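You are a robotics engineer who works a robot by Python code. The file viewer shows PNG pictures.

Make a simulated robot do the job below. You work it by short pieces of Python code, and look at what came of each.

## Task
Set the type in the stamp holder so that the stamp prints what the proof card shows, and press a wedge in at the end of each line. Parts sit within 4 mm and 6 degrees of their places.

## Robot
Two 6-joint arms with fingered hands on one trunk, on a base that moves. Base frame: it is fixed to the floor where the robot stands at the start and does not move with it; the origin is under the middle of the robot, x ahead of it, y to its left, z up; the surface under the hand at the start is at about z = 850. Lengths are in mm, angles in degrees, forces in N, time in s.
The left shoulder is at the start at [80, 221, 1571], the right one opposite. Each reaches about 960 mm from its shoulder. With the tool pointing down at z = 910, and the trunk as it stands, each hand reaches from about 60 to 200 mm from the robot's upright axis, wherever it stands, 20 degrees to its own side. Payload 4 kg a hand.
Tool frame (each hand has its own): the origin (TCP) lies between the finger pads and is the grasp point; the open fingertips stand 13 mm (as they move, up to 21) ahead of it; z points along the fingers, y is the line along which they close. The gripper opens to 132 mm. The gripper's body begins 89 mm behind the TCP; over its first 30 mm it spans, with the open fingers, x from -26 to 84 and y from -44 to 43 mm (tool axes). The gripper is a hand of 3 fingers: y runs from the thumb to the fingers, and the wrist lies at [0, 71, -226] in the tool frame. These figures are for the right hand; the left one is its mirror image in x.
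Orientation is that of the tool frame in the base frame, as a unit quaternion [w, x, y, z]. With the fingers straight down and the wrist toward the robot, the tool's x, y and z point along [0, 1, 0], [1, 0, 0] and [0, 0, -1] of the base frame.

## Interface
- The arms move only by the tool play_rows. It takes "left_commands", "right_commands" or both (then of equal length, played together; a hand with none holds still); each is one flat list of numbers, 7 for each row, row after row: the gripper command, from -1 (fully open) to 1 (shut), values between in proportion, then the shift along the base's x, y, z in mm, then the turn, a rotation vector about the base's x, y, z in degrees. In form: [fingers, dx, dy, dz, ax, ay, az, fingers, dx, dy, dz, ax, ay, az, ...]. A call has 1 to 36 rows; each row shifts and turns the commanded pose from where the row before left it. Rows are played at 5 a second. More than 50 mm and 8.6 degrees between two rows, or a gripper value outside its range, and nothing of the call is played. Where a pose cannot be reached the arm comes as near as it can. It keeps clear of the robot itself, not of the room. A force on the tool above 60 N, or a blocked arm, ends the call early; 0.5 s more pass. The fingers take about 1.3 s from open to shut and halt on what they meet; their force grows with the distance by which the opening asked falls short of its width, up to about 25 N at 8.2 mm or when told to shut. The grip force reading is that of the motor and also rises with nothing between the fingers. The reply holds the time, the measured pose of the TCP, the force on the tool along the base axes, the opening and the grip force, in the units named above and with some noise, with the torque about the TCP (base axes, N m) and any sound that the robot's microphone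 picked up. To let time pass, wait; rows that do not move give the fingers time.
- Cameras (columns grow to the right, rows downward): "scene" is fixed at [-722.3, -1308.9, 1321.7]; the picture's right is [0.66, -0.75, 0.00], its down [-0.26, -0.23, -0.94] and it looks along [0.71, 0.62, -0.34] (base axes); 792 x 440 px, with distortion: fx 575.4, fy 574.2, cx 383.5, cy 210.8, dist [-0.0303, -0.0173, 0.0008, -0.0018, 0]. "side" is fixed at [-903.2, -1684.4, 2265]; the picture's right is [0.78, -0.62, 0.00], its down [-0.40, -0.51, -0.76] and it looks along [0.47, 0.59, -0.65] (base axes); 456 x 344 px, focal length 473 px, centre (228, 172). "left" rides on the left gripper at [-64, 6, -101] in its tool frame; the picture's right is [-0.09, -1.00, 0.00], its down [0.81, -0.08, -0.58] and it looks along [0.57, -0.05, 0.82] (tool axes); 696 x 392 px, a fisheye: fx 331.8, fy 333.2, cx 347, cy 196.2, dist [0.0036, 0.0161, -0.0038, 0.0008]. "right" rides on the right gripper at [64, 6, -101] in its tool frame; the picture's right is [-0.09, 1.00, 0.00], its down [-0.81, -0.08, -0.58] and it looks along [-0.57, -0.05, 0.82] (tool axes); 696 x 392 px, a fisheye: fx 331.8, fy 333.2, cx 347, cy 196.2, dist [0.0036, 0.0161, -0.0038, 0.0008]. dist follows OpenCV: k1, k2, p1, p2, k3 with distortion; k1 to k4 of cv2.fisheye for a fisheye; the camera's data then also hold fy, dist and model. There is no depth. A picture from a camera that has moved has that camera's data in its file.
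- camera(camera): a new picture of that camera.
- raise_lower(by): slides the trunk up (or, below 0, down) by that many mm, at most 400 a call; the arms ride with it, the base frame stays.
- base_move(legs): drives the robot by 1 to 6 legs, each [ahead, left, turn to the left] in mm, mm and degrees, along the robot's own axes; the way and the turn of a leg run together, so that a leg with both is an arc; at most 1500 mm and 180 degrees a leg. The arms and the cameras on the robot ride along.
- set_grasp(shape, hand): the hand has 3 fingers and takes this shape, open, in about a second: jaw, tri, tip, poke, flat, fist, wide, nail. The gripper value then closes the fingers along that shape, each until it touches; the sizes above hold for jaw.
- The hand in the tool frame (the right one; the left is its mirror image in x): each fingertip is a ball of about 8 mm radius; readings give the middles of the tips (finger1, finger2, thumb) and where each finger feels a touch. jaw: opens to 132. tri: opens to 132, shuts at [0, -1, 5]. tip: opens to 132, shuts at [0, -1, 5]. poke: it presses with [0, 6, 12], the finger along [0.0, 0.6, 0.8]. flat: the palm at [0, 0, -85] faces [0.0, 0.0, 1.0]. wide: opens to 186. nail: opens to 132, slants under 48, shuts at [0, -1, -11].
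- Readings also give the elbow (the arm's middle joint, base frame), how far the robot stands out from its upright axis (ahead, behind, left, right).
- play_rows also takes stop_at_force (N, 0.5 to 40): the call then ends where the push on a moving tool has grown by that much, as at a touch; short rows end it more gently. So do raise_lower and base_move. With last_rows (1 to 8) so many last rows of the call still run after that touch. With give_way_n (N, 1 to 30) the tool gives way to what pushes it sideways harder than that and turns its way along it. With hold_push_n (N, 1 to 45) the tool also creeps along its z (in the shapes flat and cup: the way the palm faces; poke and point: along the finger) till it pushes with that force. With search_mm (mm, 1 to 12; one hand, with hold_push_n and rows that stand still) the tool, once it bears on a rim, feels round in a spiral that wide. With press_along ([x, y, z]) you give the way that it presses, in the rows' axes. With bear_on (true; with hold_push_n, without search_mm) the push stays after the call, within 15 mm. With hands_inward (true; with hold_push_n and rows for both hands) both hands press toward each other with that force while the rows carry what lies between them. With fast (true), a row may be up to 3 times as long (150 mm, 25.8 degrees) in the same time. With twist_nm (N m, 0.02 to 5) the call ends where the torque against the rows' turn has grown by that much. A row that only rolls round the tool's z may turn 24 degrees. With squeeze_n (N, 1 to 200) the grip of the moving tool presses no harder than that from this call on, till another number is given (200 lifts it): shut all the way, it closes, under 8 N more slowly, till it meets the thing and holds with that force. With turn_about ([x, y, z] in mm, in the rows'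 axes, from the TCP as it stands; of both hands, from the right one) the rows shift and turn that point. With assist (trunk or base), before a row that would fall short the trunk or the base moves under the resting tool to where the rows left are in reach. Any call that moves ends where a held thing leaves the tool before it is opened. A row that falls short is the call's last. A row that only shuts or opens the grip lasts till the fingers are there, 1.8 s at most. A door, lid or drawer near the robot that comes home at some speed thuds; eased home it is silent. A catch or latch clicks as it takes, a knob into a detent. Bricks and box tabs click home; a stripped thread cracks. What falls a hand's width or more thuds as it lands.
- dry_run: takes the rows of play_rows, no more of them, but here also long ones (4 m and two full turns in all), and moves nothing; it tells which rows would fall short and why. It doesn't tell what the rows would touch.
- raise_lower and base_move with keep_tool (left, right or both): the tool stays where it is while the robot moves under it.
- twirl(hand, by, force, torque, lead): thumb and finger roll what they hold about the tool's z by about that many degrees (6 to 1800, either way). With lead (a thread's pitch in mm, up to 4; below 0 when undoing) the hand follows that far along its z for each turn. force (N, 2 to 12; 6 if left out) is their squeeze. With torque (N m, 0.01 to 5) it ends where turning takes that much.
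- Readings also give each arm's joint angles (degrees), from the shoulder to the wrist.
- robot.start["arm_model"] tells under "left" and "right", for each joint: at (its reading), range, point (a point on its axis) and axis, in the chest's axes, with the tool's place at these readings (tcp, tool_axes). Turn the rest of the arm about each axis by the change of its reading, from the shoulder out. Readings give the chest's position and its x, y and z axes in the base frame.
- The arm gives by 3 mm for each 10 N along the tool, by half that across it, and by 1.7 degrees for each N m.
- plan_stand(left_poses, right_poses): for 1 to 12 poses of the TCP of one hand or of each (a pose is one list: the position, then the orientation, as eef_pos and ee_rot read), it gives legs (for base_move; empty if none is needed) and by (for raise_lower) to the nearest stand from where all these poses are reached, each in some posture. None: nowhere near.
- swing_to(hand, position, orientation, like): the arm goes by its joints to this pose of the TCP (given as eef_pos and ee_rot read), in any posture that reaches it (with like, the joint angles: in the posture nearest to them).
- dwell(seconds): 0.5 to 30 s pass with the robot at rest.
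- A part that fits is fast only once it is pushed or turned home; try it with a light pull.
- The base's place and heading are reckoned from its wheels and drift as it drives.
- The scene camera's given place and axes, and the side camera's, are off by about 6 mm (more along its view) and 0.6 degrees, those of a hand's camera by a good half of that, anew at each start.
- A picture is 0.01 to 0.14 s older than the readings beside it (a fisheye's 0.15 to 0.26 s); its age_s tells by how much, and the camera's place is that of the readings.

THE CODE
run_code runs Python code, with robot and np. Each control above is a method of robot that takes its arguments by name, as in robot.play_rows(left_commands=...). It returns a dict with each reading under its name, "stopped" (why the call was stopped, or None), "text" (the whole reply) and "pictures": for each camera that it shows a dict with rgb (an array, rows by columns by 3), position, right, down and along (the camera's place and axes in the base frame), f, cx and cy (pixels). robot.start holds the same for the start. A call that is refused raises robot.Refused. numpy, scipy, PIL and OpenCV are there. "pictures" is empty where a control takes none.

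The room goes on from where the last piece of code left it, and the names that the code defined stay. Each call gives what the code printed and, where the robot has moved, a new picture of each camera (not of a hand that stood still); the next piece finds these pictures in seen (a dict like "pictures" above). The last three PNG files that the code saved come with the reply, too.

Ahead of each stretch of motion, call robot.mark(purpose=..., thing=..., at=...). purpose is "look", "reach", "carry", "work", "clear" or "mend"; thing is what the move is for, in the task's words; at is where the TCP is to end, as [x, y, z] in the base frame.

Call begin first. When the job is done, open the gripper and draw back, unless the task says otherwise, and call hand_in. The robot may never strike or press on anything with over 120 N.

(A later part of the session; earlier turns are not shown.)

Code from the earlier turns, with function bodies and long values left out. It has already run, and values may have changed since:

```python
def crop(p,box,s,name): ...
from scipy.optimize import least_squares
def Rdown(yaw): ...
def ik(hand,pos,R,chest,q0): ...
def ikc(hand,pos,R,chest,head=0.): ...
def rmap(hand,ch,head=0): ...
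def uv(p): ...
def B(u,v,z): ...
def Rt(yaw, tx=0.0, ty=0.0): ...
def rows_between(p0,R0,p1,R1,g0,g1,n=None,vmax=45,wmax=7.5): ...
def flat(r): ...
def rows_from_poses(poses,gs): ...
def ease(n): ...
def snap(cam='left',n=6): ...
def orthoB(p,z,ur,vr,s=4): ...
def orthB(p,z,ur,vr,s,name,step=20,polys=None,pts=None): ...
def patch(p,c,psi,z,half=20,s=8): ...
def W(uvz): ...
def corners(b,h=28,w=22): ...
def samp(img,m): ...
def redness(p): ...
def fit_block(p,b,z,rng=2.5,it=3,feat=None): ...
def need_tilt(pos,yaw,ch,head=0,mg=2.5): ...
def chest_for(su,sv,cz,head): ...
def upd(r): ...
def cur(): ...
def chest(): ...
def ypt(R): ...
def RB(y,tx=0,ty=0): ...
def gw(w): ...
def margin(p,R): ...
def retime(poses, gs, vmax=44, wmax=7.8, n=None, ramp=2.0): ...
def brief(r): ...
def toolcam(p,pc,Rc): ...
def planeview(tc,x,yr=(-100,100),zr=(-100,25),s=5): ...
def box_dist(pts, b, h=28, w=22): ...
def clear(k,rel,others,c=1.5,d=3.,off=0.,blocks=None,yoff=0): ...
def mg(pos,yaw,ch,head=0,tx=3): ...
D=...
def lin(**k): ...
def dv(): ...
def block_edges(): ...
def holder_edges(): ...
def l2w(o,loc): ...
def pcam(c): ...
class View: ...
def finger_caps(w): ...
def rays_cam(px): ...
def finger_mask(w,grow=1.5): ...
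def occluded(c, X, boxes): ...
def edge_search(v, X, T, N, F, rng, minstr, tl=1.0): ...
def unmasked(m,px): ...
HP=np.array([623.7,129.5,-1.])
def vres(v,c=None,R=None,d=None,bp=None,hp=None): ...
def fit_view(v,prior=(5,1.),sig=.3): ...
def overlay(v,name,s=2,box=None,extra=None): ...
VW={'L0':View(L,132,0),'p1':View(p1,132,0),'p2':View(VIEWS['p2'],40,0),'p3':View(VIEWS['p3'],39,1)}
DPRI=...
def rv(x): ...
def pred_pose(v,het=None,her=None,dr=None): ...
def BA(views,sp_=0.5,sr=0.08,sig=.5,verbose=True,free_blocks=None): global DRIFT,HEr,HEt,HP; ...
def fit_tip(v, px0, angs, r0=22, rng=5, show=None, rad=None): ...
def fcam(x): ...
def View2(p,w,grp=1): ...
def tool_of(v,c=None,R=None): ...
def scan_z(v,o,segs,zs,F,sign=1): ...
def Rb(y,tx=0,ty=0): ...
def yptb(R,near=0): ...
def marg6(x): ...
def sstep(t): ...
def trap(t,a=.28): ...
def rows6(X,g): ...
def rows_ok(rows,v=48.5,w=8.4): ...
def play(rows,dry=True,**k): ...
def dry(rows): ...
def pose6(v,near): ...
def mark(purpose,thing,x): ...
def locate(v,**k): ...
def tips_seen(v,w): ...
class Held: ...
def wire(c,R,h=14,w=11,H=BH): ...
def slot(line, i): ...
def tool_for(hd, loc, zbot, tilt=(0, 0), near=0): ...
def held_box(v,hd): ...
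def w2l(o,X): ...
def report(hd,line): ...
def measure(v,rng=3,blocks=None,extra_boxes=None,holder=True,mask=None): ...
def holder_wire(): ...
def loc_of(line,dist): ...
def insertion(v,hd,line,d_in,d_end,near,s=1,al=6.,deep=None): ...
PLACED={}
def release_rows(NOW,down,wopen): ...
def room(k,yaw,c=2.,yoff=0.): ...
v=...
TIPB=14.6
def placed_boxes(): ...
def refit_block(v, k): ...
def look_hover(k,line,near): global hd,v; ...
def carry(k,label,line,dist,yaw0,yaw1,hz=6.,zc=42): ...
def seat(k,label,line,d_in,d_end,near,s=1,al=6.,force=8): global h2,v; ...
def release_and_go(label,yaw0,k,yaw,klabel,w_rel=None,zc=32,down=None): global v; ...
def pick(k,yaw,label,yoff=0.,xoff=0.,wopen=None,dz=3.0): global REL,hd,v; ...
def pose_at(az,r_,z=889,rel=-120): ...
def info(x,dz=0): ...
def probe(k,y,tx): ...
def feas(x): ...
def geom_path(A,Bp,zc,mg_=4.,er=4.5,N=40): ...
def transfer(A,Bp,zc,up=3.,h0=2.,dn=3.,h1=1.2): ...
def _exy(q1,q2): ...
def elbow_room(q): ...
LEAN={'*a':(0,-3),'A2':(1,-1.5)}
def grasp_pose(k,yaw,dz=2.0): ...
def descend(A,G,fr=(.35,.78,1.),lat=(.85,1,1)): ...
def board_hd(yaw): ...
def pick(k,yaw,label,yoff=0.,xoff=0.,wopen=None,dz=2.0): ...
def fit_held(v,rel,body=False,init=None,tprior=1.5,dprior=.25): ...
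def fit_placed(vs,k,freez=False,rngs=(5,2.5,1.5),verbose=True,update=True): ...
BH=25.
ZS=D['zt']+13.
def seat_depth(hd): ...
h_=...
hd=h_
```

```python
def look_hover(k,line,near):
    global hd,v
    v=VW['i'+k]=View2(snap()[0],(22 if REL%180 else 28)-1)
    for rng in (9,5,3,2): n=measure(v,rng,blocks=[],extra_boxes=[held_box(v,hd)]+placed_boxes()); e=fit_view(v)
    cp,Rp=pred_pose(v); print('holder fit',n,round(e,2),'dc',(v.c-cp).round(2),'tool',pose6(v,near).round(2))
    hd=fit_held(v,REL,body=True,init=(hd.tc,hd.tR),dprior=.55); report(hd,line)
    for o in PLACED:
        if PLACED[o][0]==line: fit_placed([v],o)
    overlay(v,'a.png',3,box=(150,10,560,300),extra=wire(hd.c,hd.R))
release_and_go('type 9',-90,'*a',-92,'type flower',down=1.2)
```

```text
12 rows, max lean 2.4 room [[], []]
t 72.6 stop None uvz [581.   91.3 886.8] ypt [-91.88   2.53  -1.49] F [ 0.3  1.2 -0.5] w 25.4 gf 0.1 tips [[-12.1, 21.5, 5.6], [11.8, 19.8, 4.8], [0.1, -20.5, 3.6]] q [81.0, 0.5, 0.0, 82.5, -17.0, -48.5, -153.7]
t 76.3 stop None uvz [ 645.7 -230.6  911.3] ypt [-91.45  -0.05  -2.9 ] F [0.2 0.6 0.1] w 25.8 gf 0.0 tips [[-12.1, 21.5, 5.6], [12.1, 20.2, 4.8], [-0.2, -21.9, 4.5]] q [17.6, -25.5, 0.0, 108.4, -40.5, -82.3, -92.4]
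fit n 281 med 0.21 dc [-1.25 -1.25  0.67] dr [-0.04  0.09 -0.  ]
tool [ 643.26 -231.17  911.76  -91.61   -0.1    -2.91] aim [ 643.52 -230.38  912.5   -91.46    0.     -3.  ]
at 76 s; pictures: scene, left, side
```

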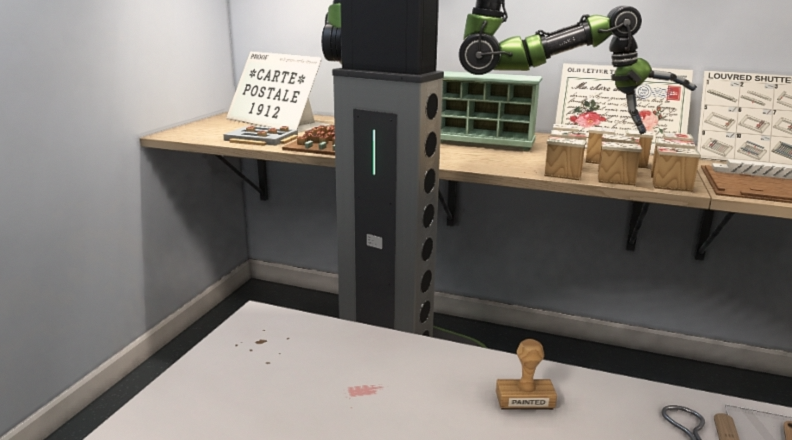

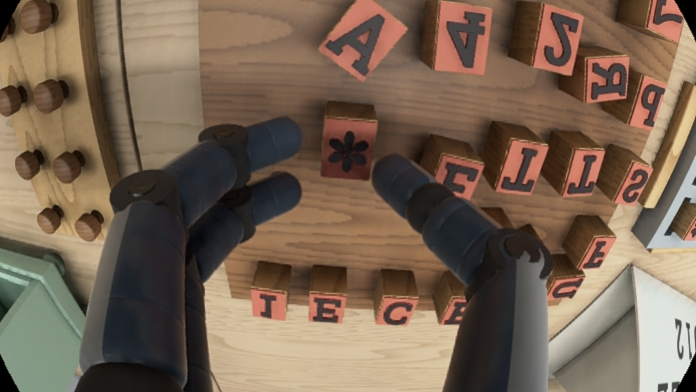

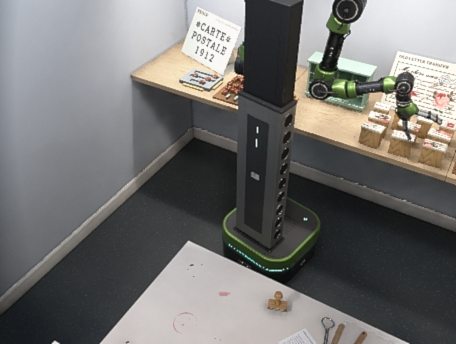

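```python
if pick('*a',-92,'type flower',dz=2.0): carry('*a','type flower',1,16,-92,-90)
```

```text
few points on *a
t 78.4 stop None uvz [ 644.6 -230.3  887.8] ypt [-91.45  -0.05  -2.9 ] F [-0.2 -0.3  0.3] w 18.1 gf 7.6 tips [[-11.8, 16.1, 4.9], [12.2, 17.1, 4.5], [-0.6, -18.3, 4.2]] q [17.7, -24.7, 0.0, 104.1, -40.9, -79.5, -90.2]
   | left_touch: [[-11.4, 10.0, 4.7], [12.1, 11.0, 5.8], [0.0, -12.3, 3.9]]
fit n 245 med 0.25 dc [-0.76 -1.17  0.32] dr [ 0.08 -0.05 -0.05]
tool [ 643.62 -229.94  889.28  -91.58   -0.11   -2.93] aim [ 643.52 -230.38  889.5   -91.46    0.     -3.  ]
held: top [ 643.45 -229.28  887.3 ] rot xyz [-0.01  0.1  -2.79] in tool [-0.09 -0.65  1.98] n 53 med 0.18
grip ok
in tool [-0.21 -0.65  1.79]
=> ok
15 rows, max lean -0.1
t 82.0 stop None uvz [681.5 184.8 904.7] ypt [-89.93   0.12  -3.06] F [ 0.1 -0.1 -0.1] w 17.9 gf 7.8 tips [[-12.4, 16.2, 6.4], [12.2, 17.1, 4.5], [-0.6, -18.3, 4.2]] q [72.9, 21.4, 0.0, 57.6, -28.3, -47.4, -138.2]
   | left_touch: [[-11.0, 10.2, 5.1], [12.0, 11.2, 5.0], [-0.4, -11.7, 4.7]]
holder fit 130 0.09 dc [-0.2  -0.51  0.42] tool [681.23 186.5  907.34 -90.02   0.09  -3.35]
held: top [681.28 187.   905.1 ] rot xyz [ 0.25 -0.71 -1.05] in tool [ 0.18 -0.51  2.23] n 83 med 0.08
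bottom: across 0.91 from left end 14.58 above rim 6.19 rot [ 0.25 -0.71  0.34]
*b  line 1 dist 146.7 across -0.21 yaw 0.01 top above rim 13.0 n 40
at 82 s; pictures: scene, left, side, a.png
```

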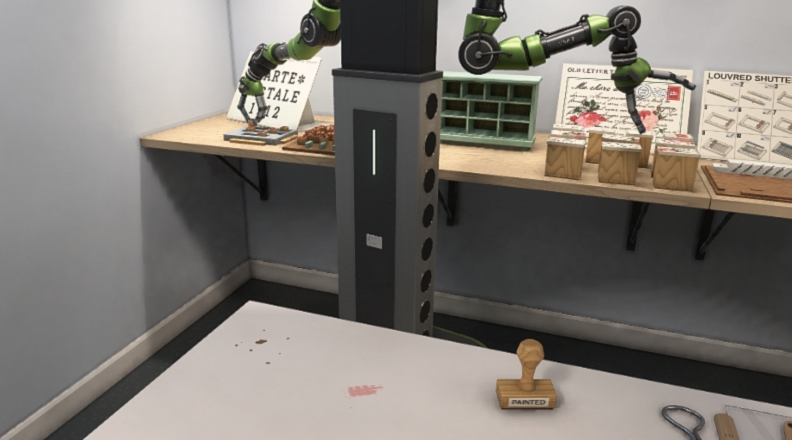

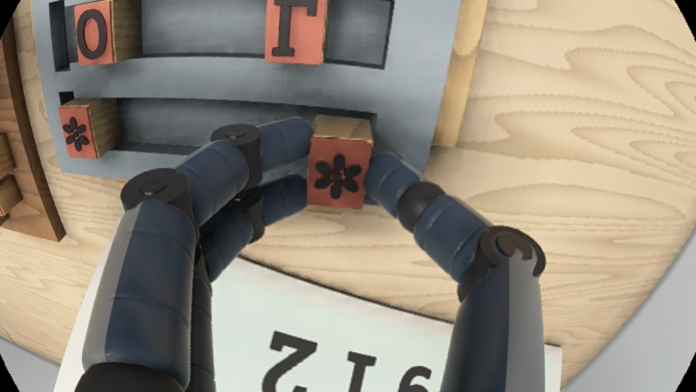

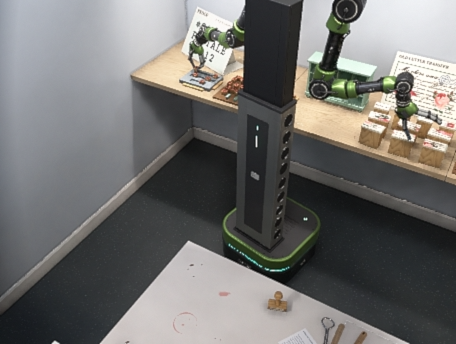

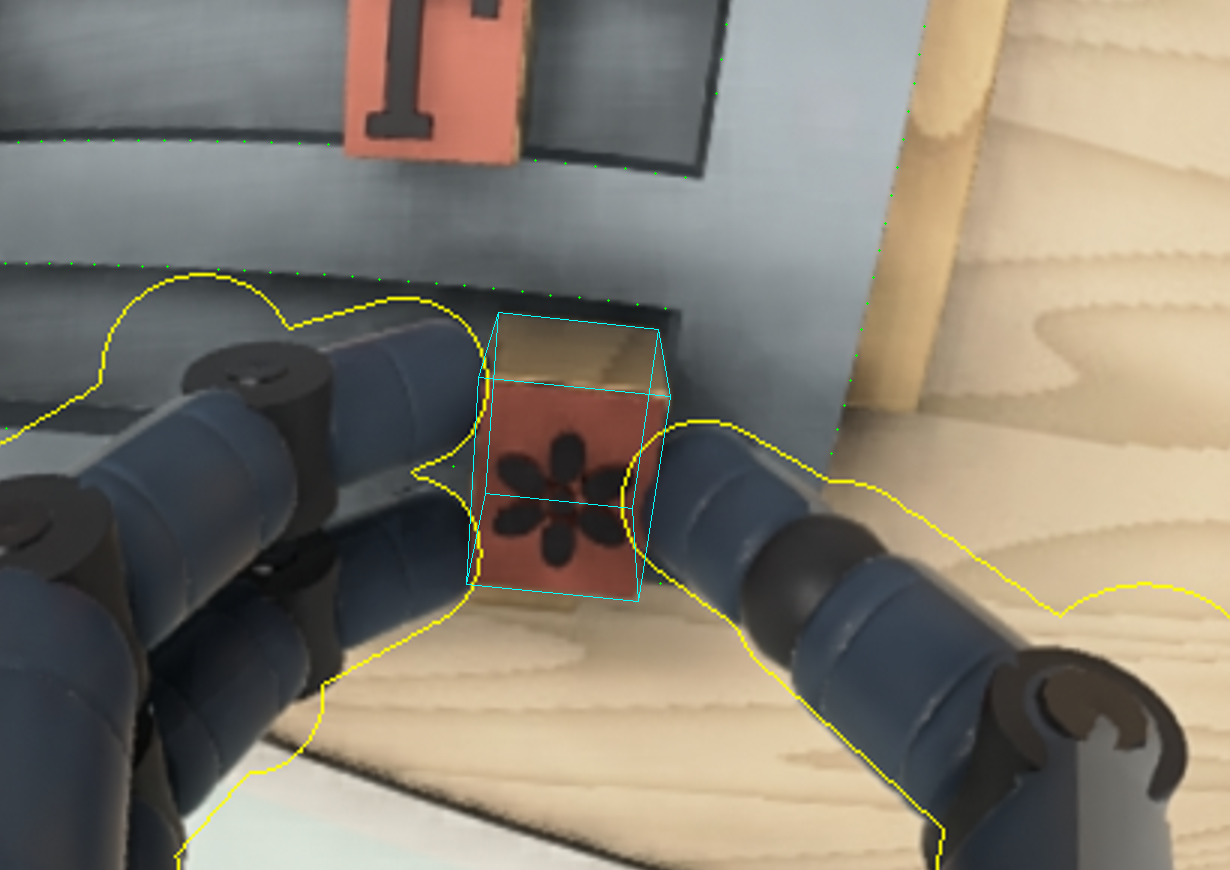

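```python
if seat('*a','type flower',1,14.3,11.3,-90):
    release_and_go('type flower',-90,'A2',-34,'type A')
```

```text
t 84.4 stop None uvz [681.5 188.5 889.5] ypt [-90.51   0.39  -3.57] F [-0.1 -1.3  2.4] w 17.9 gf 7.8 tips [[-12.4, 16.2, 6.4], [12.2, 17.1, 4.5], [-0.6, -18.3, 4.2]] q [72.9, 23.5, 0.0, 51.2, -30.3, -44.1, -136.0]
   | left_touch: [[-10.7, 9.8, 5.0], [15.1, 12.9, 9.1], [-0.3, -12.3, 4.0]]
holder fit 115 0.06 tool [681.77 187.5  890.02 -90.43   0.4   -3.93] aim [680.74 189.92 889.45 -90.37   0.33  -4.07]
held: top [681.84 187.94 887.68] rot xyz [-0.14  0.42 -1.45] in tool [ 0.22 -0.46  2.32] n 53 med 0.1
bottom: across 0.95 from left end 13.81 above rim -11.22 rot [-0.14  0.42 -0.05]
seated depth 11.1 slip 0.1 (1, np.float64(13.748972277755172))
14 rows, max lean 1.0 room [[], []]
t 85.8 stop None uvz [682.1 189.7 888. ] ypt [-90.4    0.25  -3.66] F [-0.7  0.4  1.8] w 26.8 gf 0.0 tips [[-12.4, 20.4, 5.9], [12.5, 20.5, 5.6], [0.3, -23.0, 3.9]] q [72.9, 23.5, 0.0, 51.2, -30.4, -44.0, -135.9]
   | left_touch: [-, [15.7, 18.2, 13.6], -]
t 89.1 stop None uvz [ 597.6 -221.2  913.5] ypt [-33.83   0.77  -1.06] F [ 0.   0.9 -0.2] w 30.7 gf 0.0 tips [[-11.3, 23.9, 6.4], [11.9, 23.2, 6.0], [-0.3, -24.6, 4.3]] q [29.5, -24.0, 0.0, 108.0, -30.8, -108.9, -55.2]
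fit n 225 med 0.18 dc [0.29 0.39 0.99] dr [ 0.12  0.03 -0.13]
tool [ 596.65 -221.29  914.22  -34.04    0.6    -0.99] aim [ 597.15 -224.34  912.5   -34.05    1.     -1.5 ]
at 89 s; pictures: scene, left, side, b.png
```

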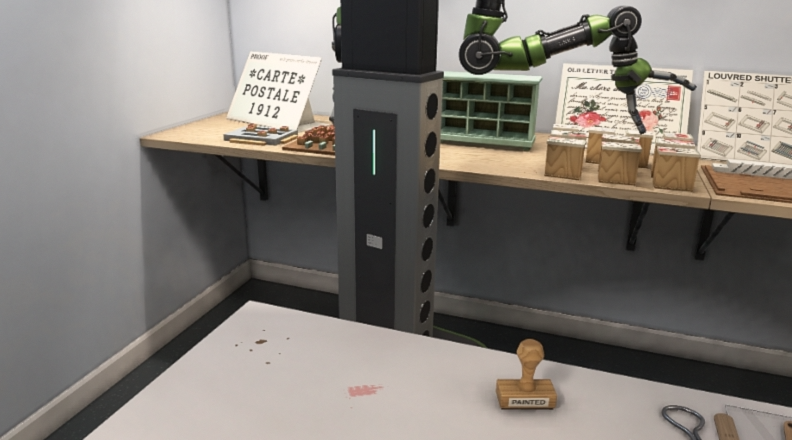

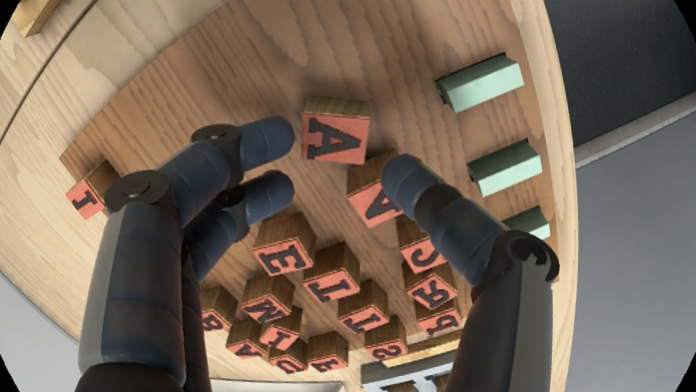

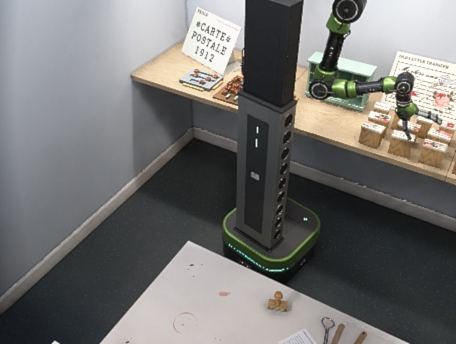

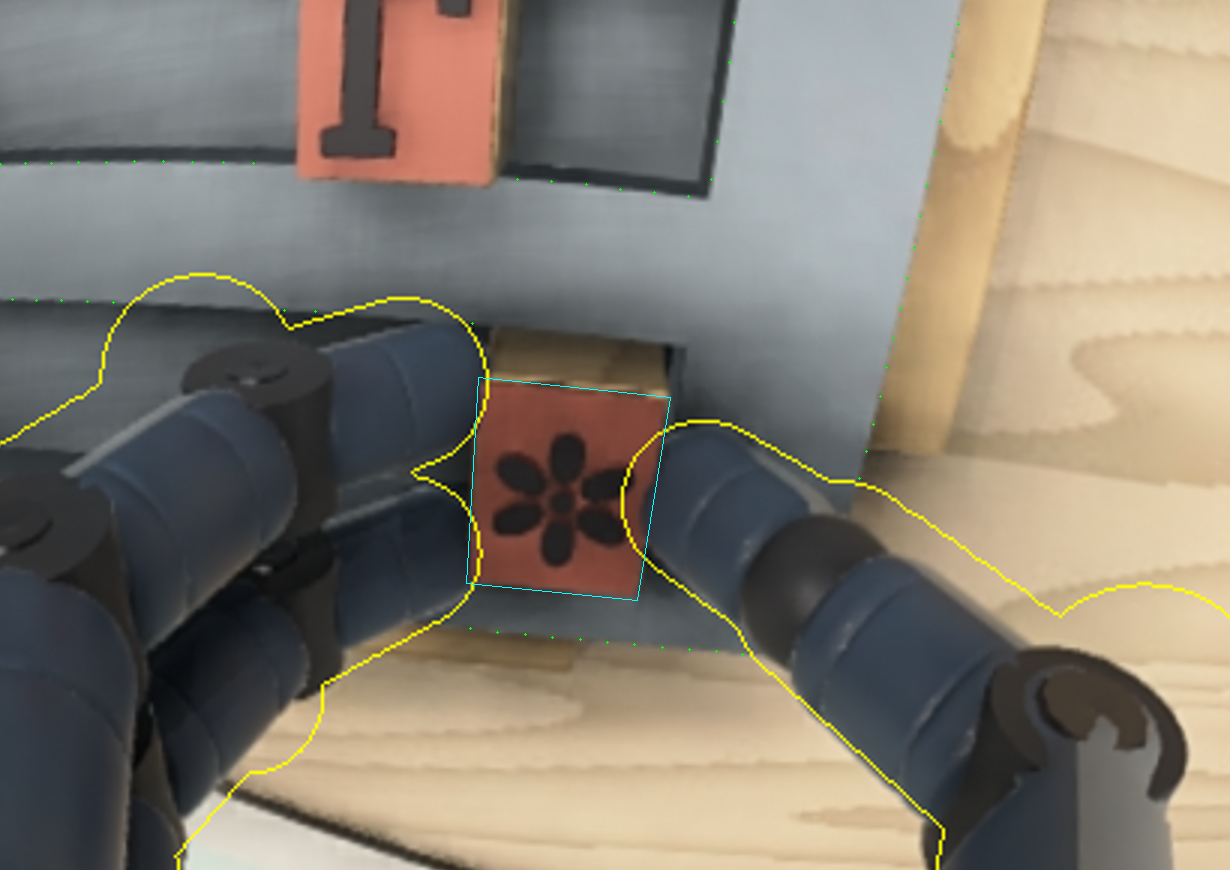

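```python
TIPB=15.6
ok=pick('A2',-34,'type A')
crop(v.p,(220,70,480,270),4,'b.png')
if ok: carry('A2','type A',2,66,-34,180)
```

```text
refit A2 [-0.14 -0.01 -0.36] 21
t 91.2 stop None uvz [ 596.3 -225.1  886.6] ypt [-34.39   1.58  -1.7 ] F [ 0.4 -0.5  0.1] w 25.1 gf 8.0 tips [[-12.0, 18.8, 5.6], [12.4, 18.7, 4.8], [0.0, -20.9, 3.9]] q [29.4, -23.3, 0.0, 103.3, -29.5, -105.2, -53.5]
   | left_touch: [[-8.8, 14.3, 5.3], [10.3, 13.6, 4.8], [0.1, -14.2, 3.6]]
fit n 161 med 0.24 dc [ 0.1  -1.22 -1.88] dr [ 0.07 -0.12 -0.08]
tool [ 596.26 -226.04  887.45  -34.43    1.24   -1.68] aim [ 597.01 -224.35  889.5   -34.41    1.     -1.5 ]
held: top [ 596.99 -223.97  887.39] rot xyz [  0.     0.   146.58] in tool [ 2.12 -0.57 -0.02] n 54 med 0.15
grip ok
in tool [ 2.05 -0.56 -0.13]
=> ok
32 rows, max lean 21.2
t 98.8 stop None uvz [632.  139.8 904.4] ypt [177.89   1.1   -1.75] F [-0.3  0.2 -1. ] w 25.3 gf 8.4 tips [[-12.0, 18.8, 5.6], [12.4, 18.7, 4.8], [0.0, -20.9, 3.9]] q [87.7, 15.8, 0.0, 65.5, 39.3, -74.2, 92.9]
   | left_touch: [[-8.9, 13.2, 4.4], [11.6, 12.3, 5.3], [-0.3, -13.7, 3.6]]
holder fit 112 0.1 dc [-0.54  1.39 -1.47] tool [632.98 141.05 903.02 177.71   1.21  -1.74]
held: top [633.17 138.76 902.69] rot xyz [-1.03 -0.44 -0.65] in tool [ 2.29 -0.29  0.25] n 84 med 0.1
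bottom: across 1.87 from left end 64.54 above rim 3.79 rot [-1.03 -0.44  0.75]
L   line 2 dist 35.96 across -0.03 yaw 1.14 top above rim 13.0 n 31
O   line 2 dist 126.43 across 0.38 yaw 0.31 top above rim 13.0 n 36
at 99 s; pictures: scene, left, side, b.png, a.png
```

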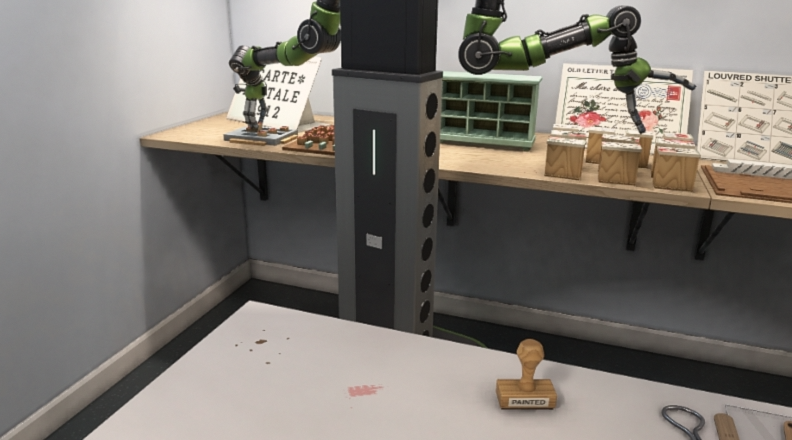

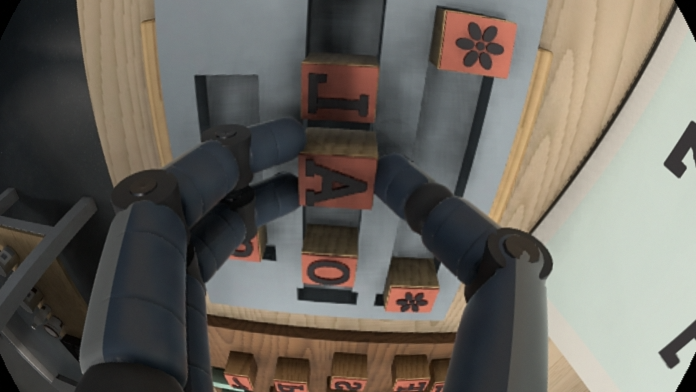

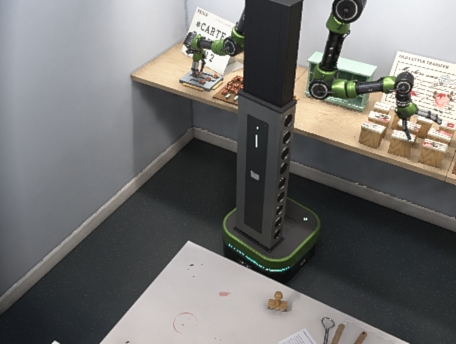

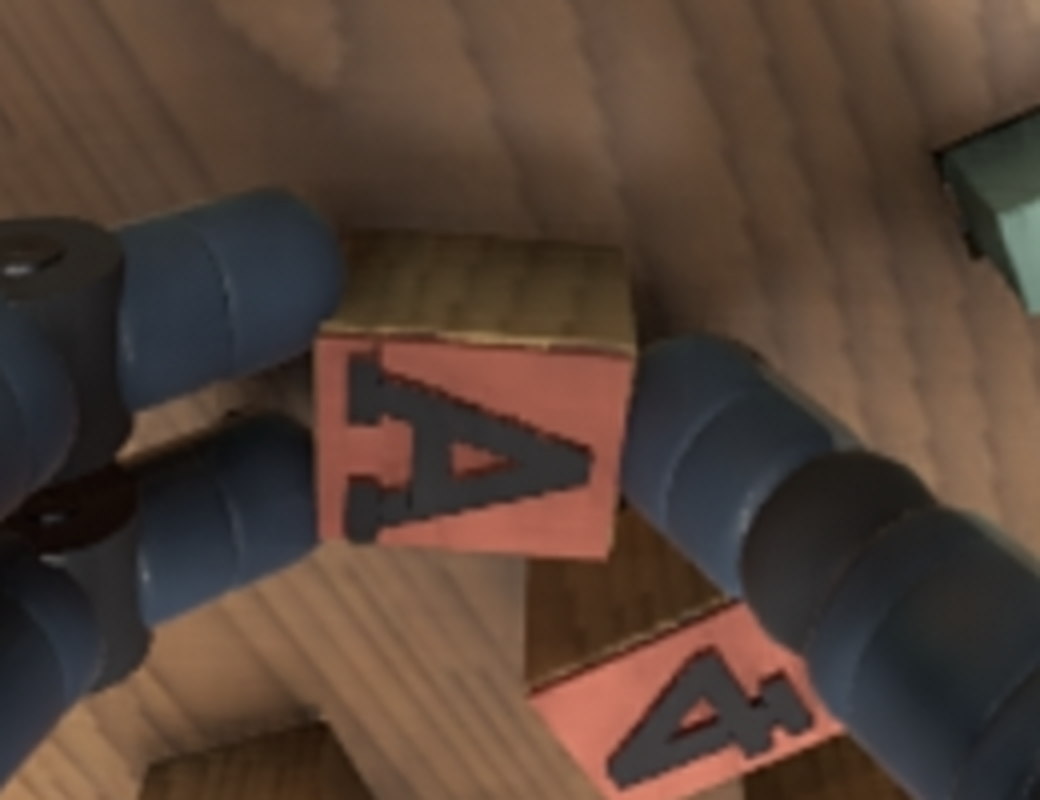

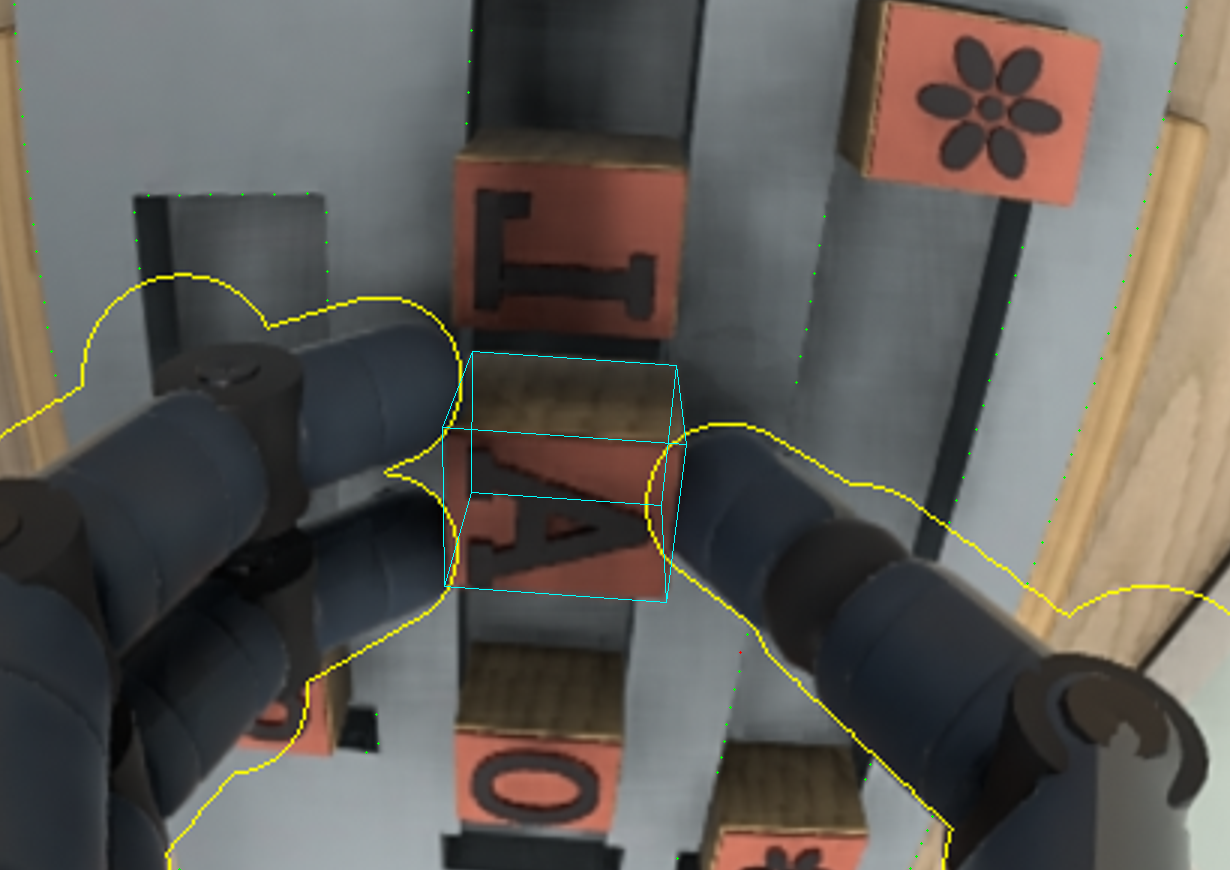

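```python
def descend(A,G,fr=(.35,.78,1.),lat=(.85,1,1)):
    G=G.copy(); d_=G[:2]-A[:2]; n_=np.linalg.norm(d_); G[:2]-=d_/max(n_,1e-6)*min(1.1,n_*.35)
    X=[A.copy()]
    for f,l in zip(fr,lat):
        x=A+(G-A)*l; x[2]=A[2]+(G[2]-A[2])*f; X.append(x)
    return np.array(X)
seat('A2','type A',2,62.5,59,180)
```

```text
t 101.3 stop None uvz [629.9 143.8 890.2] ypt [177.04   2.17  -2.82] F [ 1.2 -0.2 -0.2] w 25.4 gf 7.7 tips [[-12.0, 18.8, 5.6], [12.4, 18.7, 4.8], [0.0, -20.9, 3.9]] q [87.6, 16.7, 0.0, 62.3, 38.8, -72.0, 90.5]
   | left_touch: [[-9.2, 14.2, 5.3], [11.1, 13.3, 5.2], [-0.2, -13.8, 4.3]]
holder fit 106 0.1 tool [631.3  144.96 892.11 176.99   2.12  -2.86] aim [631.46 146.18 889.63 176.99   1.67  -2.76]
held: top [631.44 142.37 891.66] rot xyz [ 0.71  0.48 -1.06] in tool [ 2.6  -0.3   0.32] n 55 med 0.12
bottom: across -0.36 from left end 60.22 above rim -7.25 rot [0.71 0.48 0.33]
NOT SEATED depth 7.2 slip 0.3 (2, np.float64(60.53027666637607))
at 101 s; pictures: scene, left, side, b.png
```

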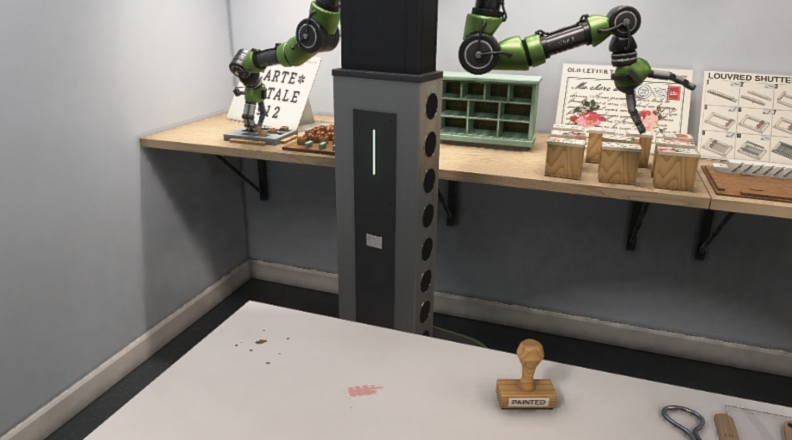

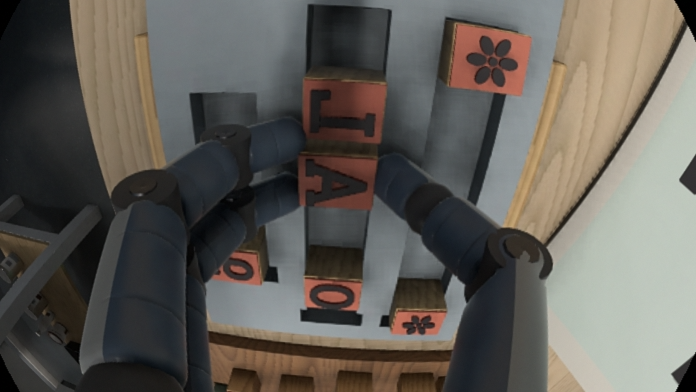

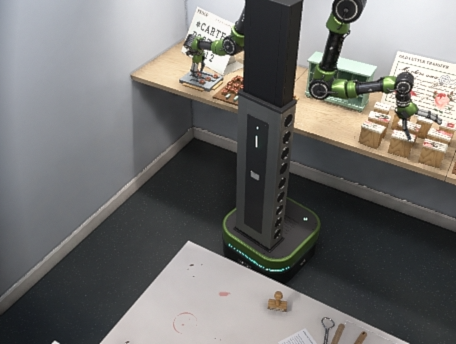

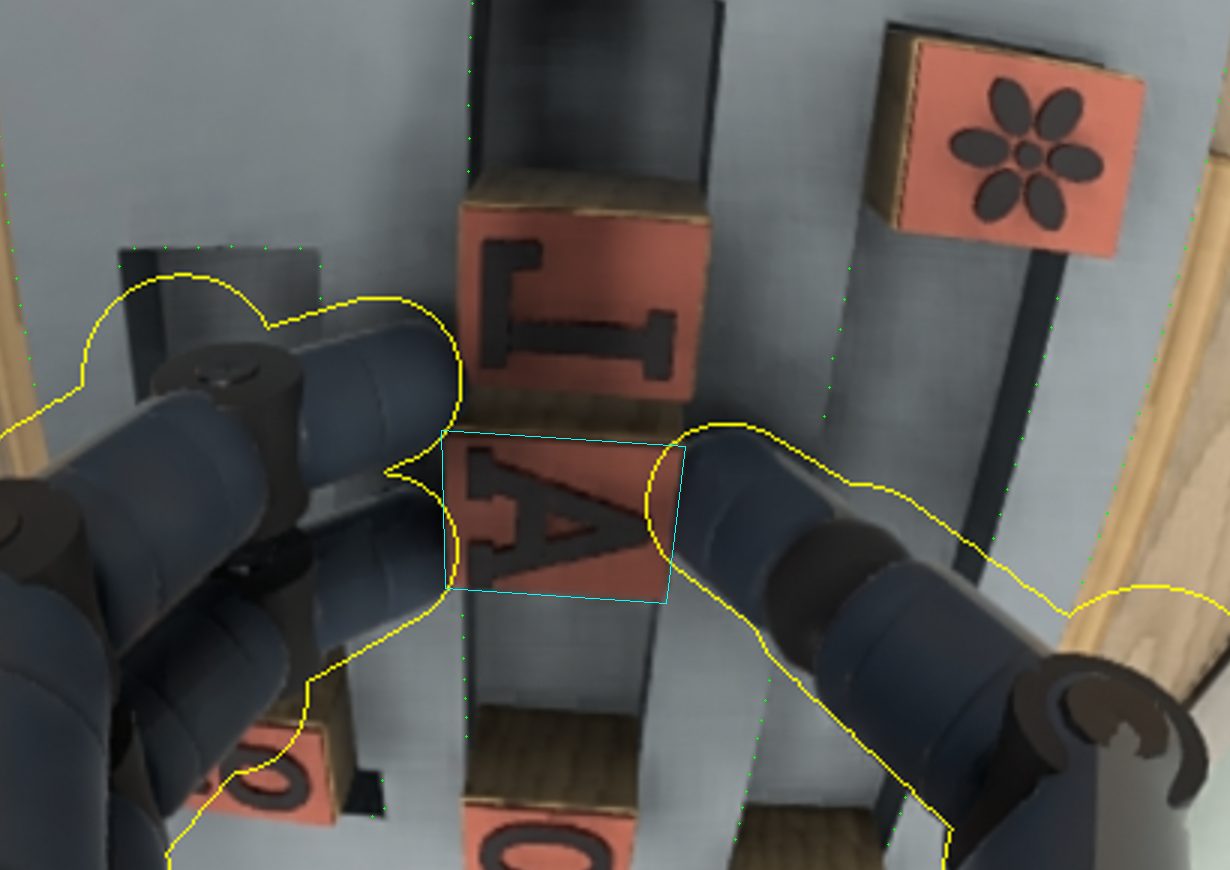

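```python
def seat_depth(hd): return min(D['dep']-.3,BH-(TIPB-hd.tc[2]))+.9
release_and_go('type A',180,'1b',121,'type 1',down=2.6)
```

```text
12 rows, max lean 2.1 room [[], []]
t 102.5 stop None uvz [630.7 143.9 890.4] ypt [177.04   2.17  -2.82] F [ 0.1 -0.1  1.3] w 30.5 gf 0.1 tips [[-12.0, 23.0, 4.8], [12.4, 22.0, 4.7], [0.4, -24.3, 4.1]] q [87.7, 16.8, 0.0, 61.8, 38.9, -71.7, 90.2]
   | left_touch: [-, -, [5.0, -25.9, 14.4]]
t 105.3 stop None uvz [ 708.9 -109.8  911.8] ypt [120.61   2.    -0.08] F [-0.6  0.2  0.5] w 23.9 gf 0.0 tips [[-12.5, 21.1, 6.1], [11.8, 21.0, 6.2], [0.4, -22.3, 4.9]] q [61.5, -4.2, 0.0, 91.5, 36.4, -99.0, 73.5]
fit n 243 med 0.22 dc [-2.28  0.32  1.3 ] dr [-0.1  -0.02  0.15]
tool [ 709.01 -109.03  912.92  120.74    1.94   -0.28] aim [ 711.38 -109.66  912.5   120.61    2.      0.  ]
at 105 s; pictures: scene, left, side
```

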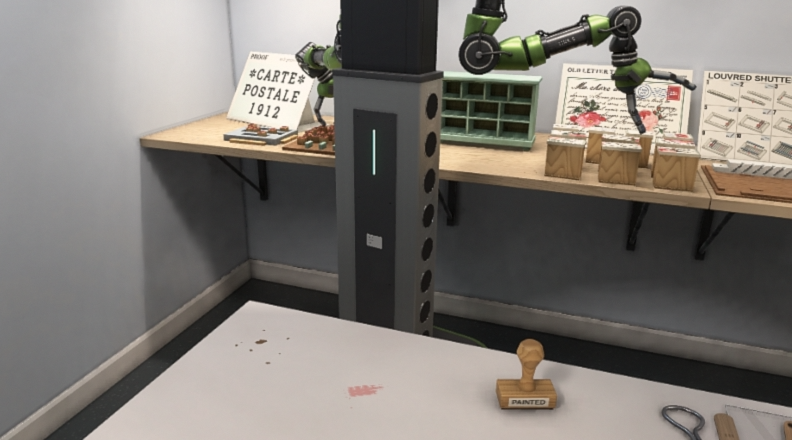

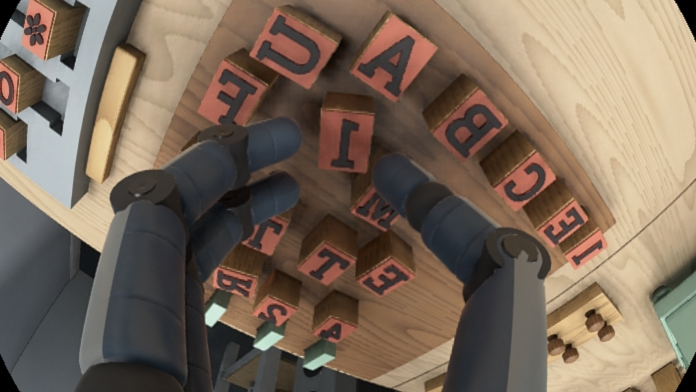

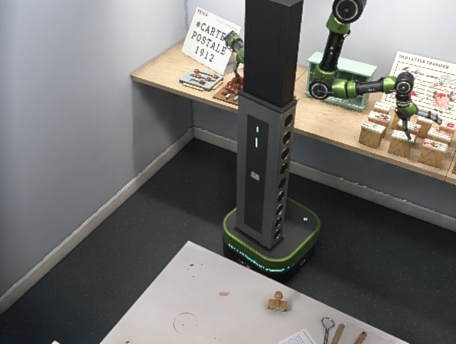

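```python
LEAN['1b']=(3,0)
if pick('1b',121,'type 1'):
    for hz in (6,0,-10): print([feas(tool_for(hd,loc_of(3,36.5),D['zt']+hz,tilt=(0,t),near=90))[0].round(1) for t in (-6,0,6)])
    carry('1b','type 1',3,37,121,90,hz=6.5)
```

```text
refit 1b [-0.04 -0.12  0.15] 21
t 107.4 stop None uvz [ 711.4 -109.9  888.7] ypt [120.6    2.87   0.38] F [-0.4 -0.1  0.1] w 17.2 gf 8.2 tips [[-12.7, 16.5, 4.9], [12.2, 17.9, 5.2], [-0.2, -17.2, 3.3]] q [60.5, -3.4, 0.0, 86.9, 35.3, -95.5, 72.2]
   | left_touch: [[-11.7, 11.3, 4.9], [12.0, 11.1, 5.1], [-0.3, -10.9, 4.2]]
fit n 196 med 0.22 dc [-0.93  0.25 -0.31] dr [-0.17  0.05 -0.02]
tool [ 711.98 -110.37  889.59  120.6     2.83    0.1 ] aim [ 711.34 -109.79  889.5   120.76    3.      0.  ]
held: top [ 711.09 -110.16  887.53] rot xyz [-0.03  0.16 29.54] in tool [0.66 0.54 2.09] n 56 med 0.23
GRIP DOUBTFUL
in tool [0.67 0.54 2.12]
=> ok
[np.float64(3.2), np.float64(3.3), np.float64(3.8)]
[np.float64(4.6), np.float64(4.7), np.float64(5.4)]
[np.float64(7.0), np.float64(7.3), np.float64(8.2)]
13 rows, max lean 16.8
t 110.5 stop None uvz [583.6 133.2 905.9] ypt [89.7   2.51  0.35] F [-1.   0.6  0.1] w 17.2 gf 7.7 tips [[-12.7, 16.5, 4.9], [12.2, 17.9, 5.2], [-0.2, -17.2, 3.3]] q [87.3, 28.0, 0.0, 47.5, 9.3, -111.9, 15.5]
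   | left_touch: [[-11.1, 10.3, 5.7], [11.6, 11.1, 4.6], [-0.1, -10.4, 3.4]]
holder fit 106 0.05 dc [-1.05  0.82  0.57] tool [584.54 132.64 907.59  89.72   2.44   0.29]
held: top [584.24 133.2  905.54] rot xyz [-0.49  1.39 -1.24] in tool [0.3  0.47 2.07] n 83 med 0.15
bottom: across 0.28 from left end 37.63 above rim 6.64 rot [-0.49  1.39  0.15]
9   line 3 dist 79.85 across -0.58 yaw -0.25 top above rim 13.0 n 23
at 110 s; pictures: scene, left, side, a.png
```

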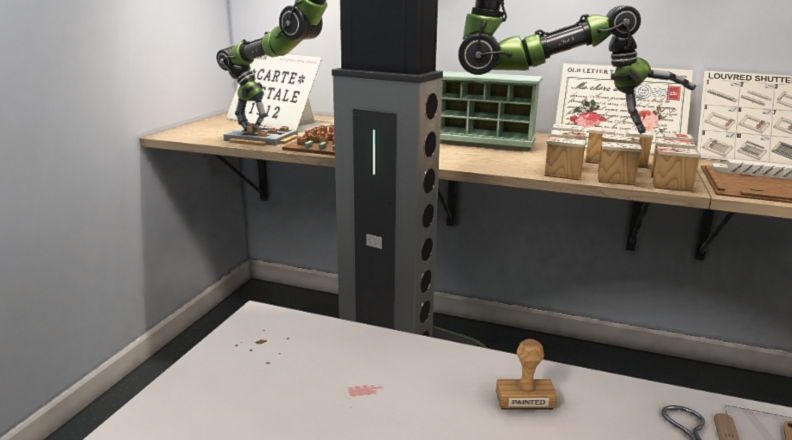

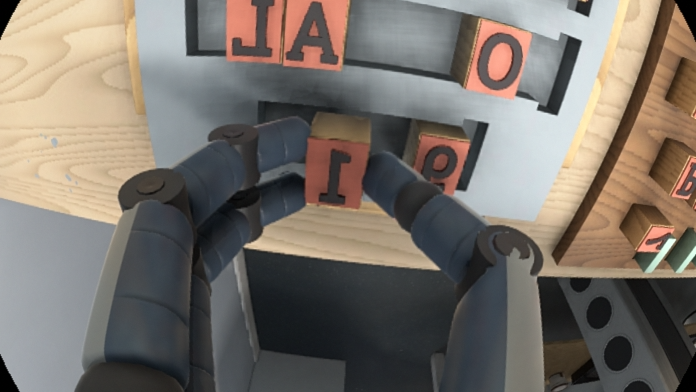

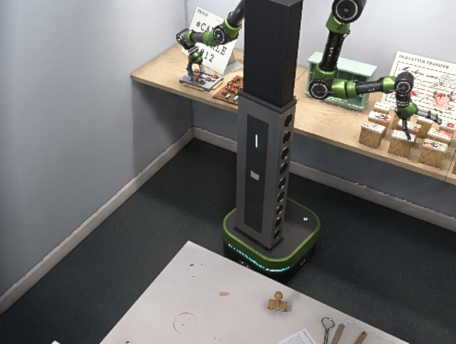

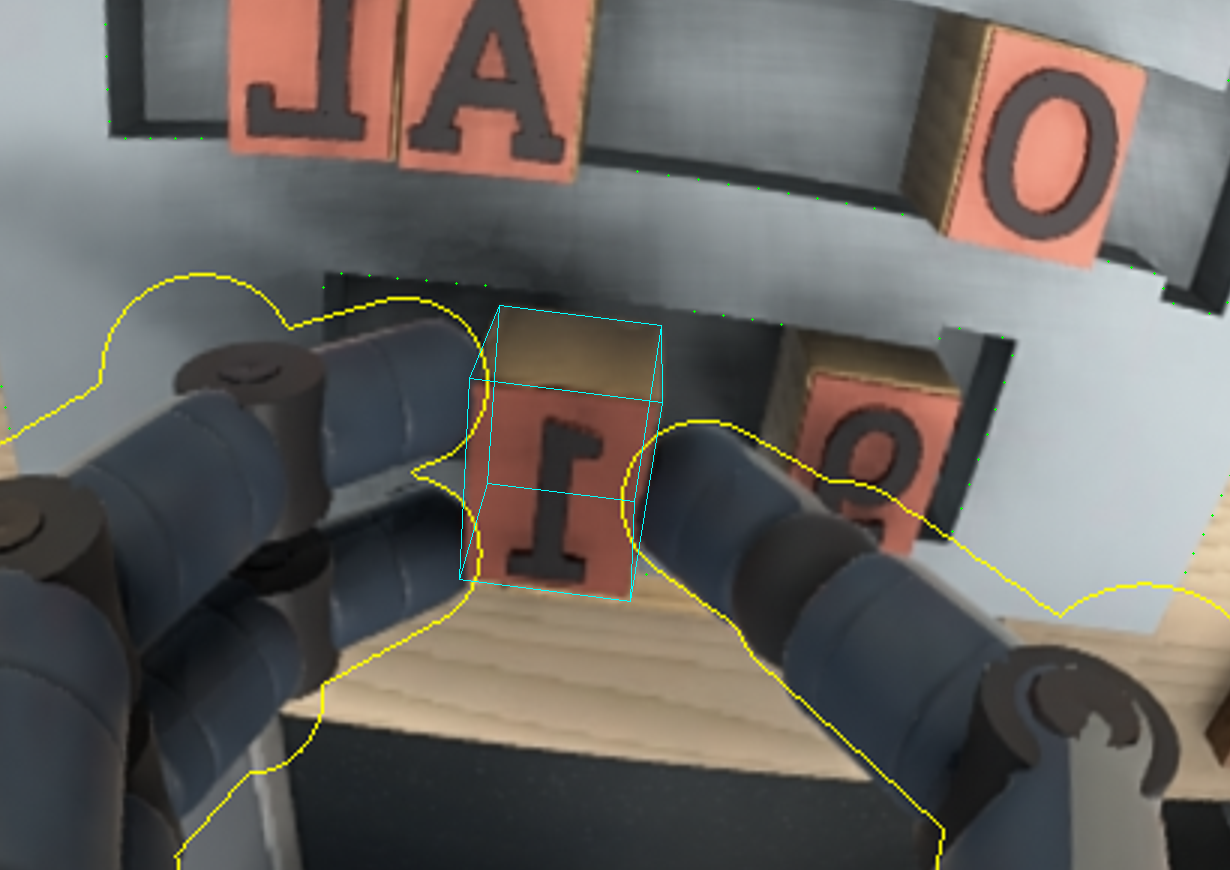

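```python
for o in ('L','A2','O'): fit_placed([v],o)
if seat('1b','type 1',3,36.5,36.5,90):
    release_and_go('type 1',90,'2',180,'type 2',w_rel=25.5)
```

```text
L   line 2 dist 35.0 across 0.44 yaw -0.12 top above rim 13.0 n 28
A2  line 2 dist 60.47 across -0.36 yaw 0.07 top above rim 13.0 n 9
O   line 2 dist 126.03 across 0.46 yaw 0.08 top above rim 13.0 n 40
t 112.9 stop None uvz [583.1 133.2 886.9] ypt [89.86  3.34 -0.86] F [ 0.3 -1.   4.4] w 17.5 gf 8.3 tips [[-12.7, 16.5, 4.9], [12.2, 17.9, 5.2], [-0.2, -17.2, 3.3]] q [87.8, 29.1, 0.0, 42.5, 9.5, -107.0, 13.9]
   | left_touch: [[-10.7, 10.2, 5.2], [11.6, 12.4, 6.9], [0.0, -10.8, 4.0]]
holder fit 105 0.07 tool [583.48 133.16 888.35  89.74   3.26  -0.79] aim [583.63 133.55 888.59  89.62   2.91  -1.11]
held: top [582.98 133.7  886.3 ] rot xyz [ 0.39  0.54 -1.11] in tool [0.53 0.42 2.06] n 55 med 0.13
bottom: across -0.63 from left end 36.78 above rim -12.6 rot [0.39 0.54 0.29]
seated depth 12.6 slip 0.2 (3, np.float64(36.94433428447043))
17 rows, max lean 13.1 room [[], []]
t 114.2 stop None uvz [582.5 134.6 888.3] ypt [89.74  3.13 -0.7 ] F [-0.   0.5  0.8] w 23.9 gf 0.1 tips [[-11.8, 20.3, 5.3], [11.6, 21.0, 4.6], [-0.2, -21.2, 3.2]] q [87.8, 29.0, 0.0, 42.7, 9.5, -107.2, 13.9]
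t 118.7 stop None uvz [ 581.9 -143.5  911. ] ypt [-179.63    2.23   -0.43] F [-0.4 -0.2  0.2] w 31.1 gf 0.1 tips [[-11.7, 24.1, 6.1], [12.9, 23.9, 5.6], [0.2, -25.0, 3.9]] q [79.8, -28.1, 0.0, 110.4, 36.9, -69.7, 103.5]
fit n 219 med 0.25 dc [-1.48  0.14  0.64] dr [ 0.13  0.08 -0.16]
tool [ 581.88 -142.74  911.98  180.32    2.19   -0.32] aim [ 584.24 -142.69  912.5   180.4     2.      0.  ]
at 119 s; pictures: scene, left, side, b.png
```

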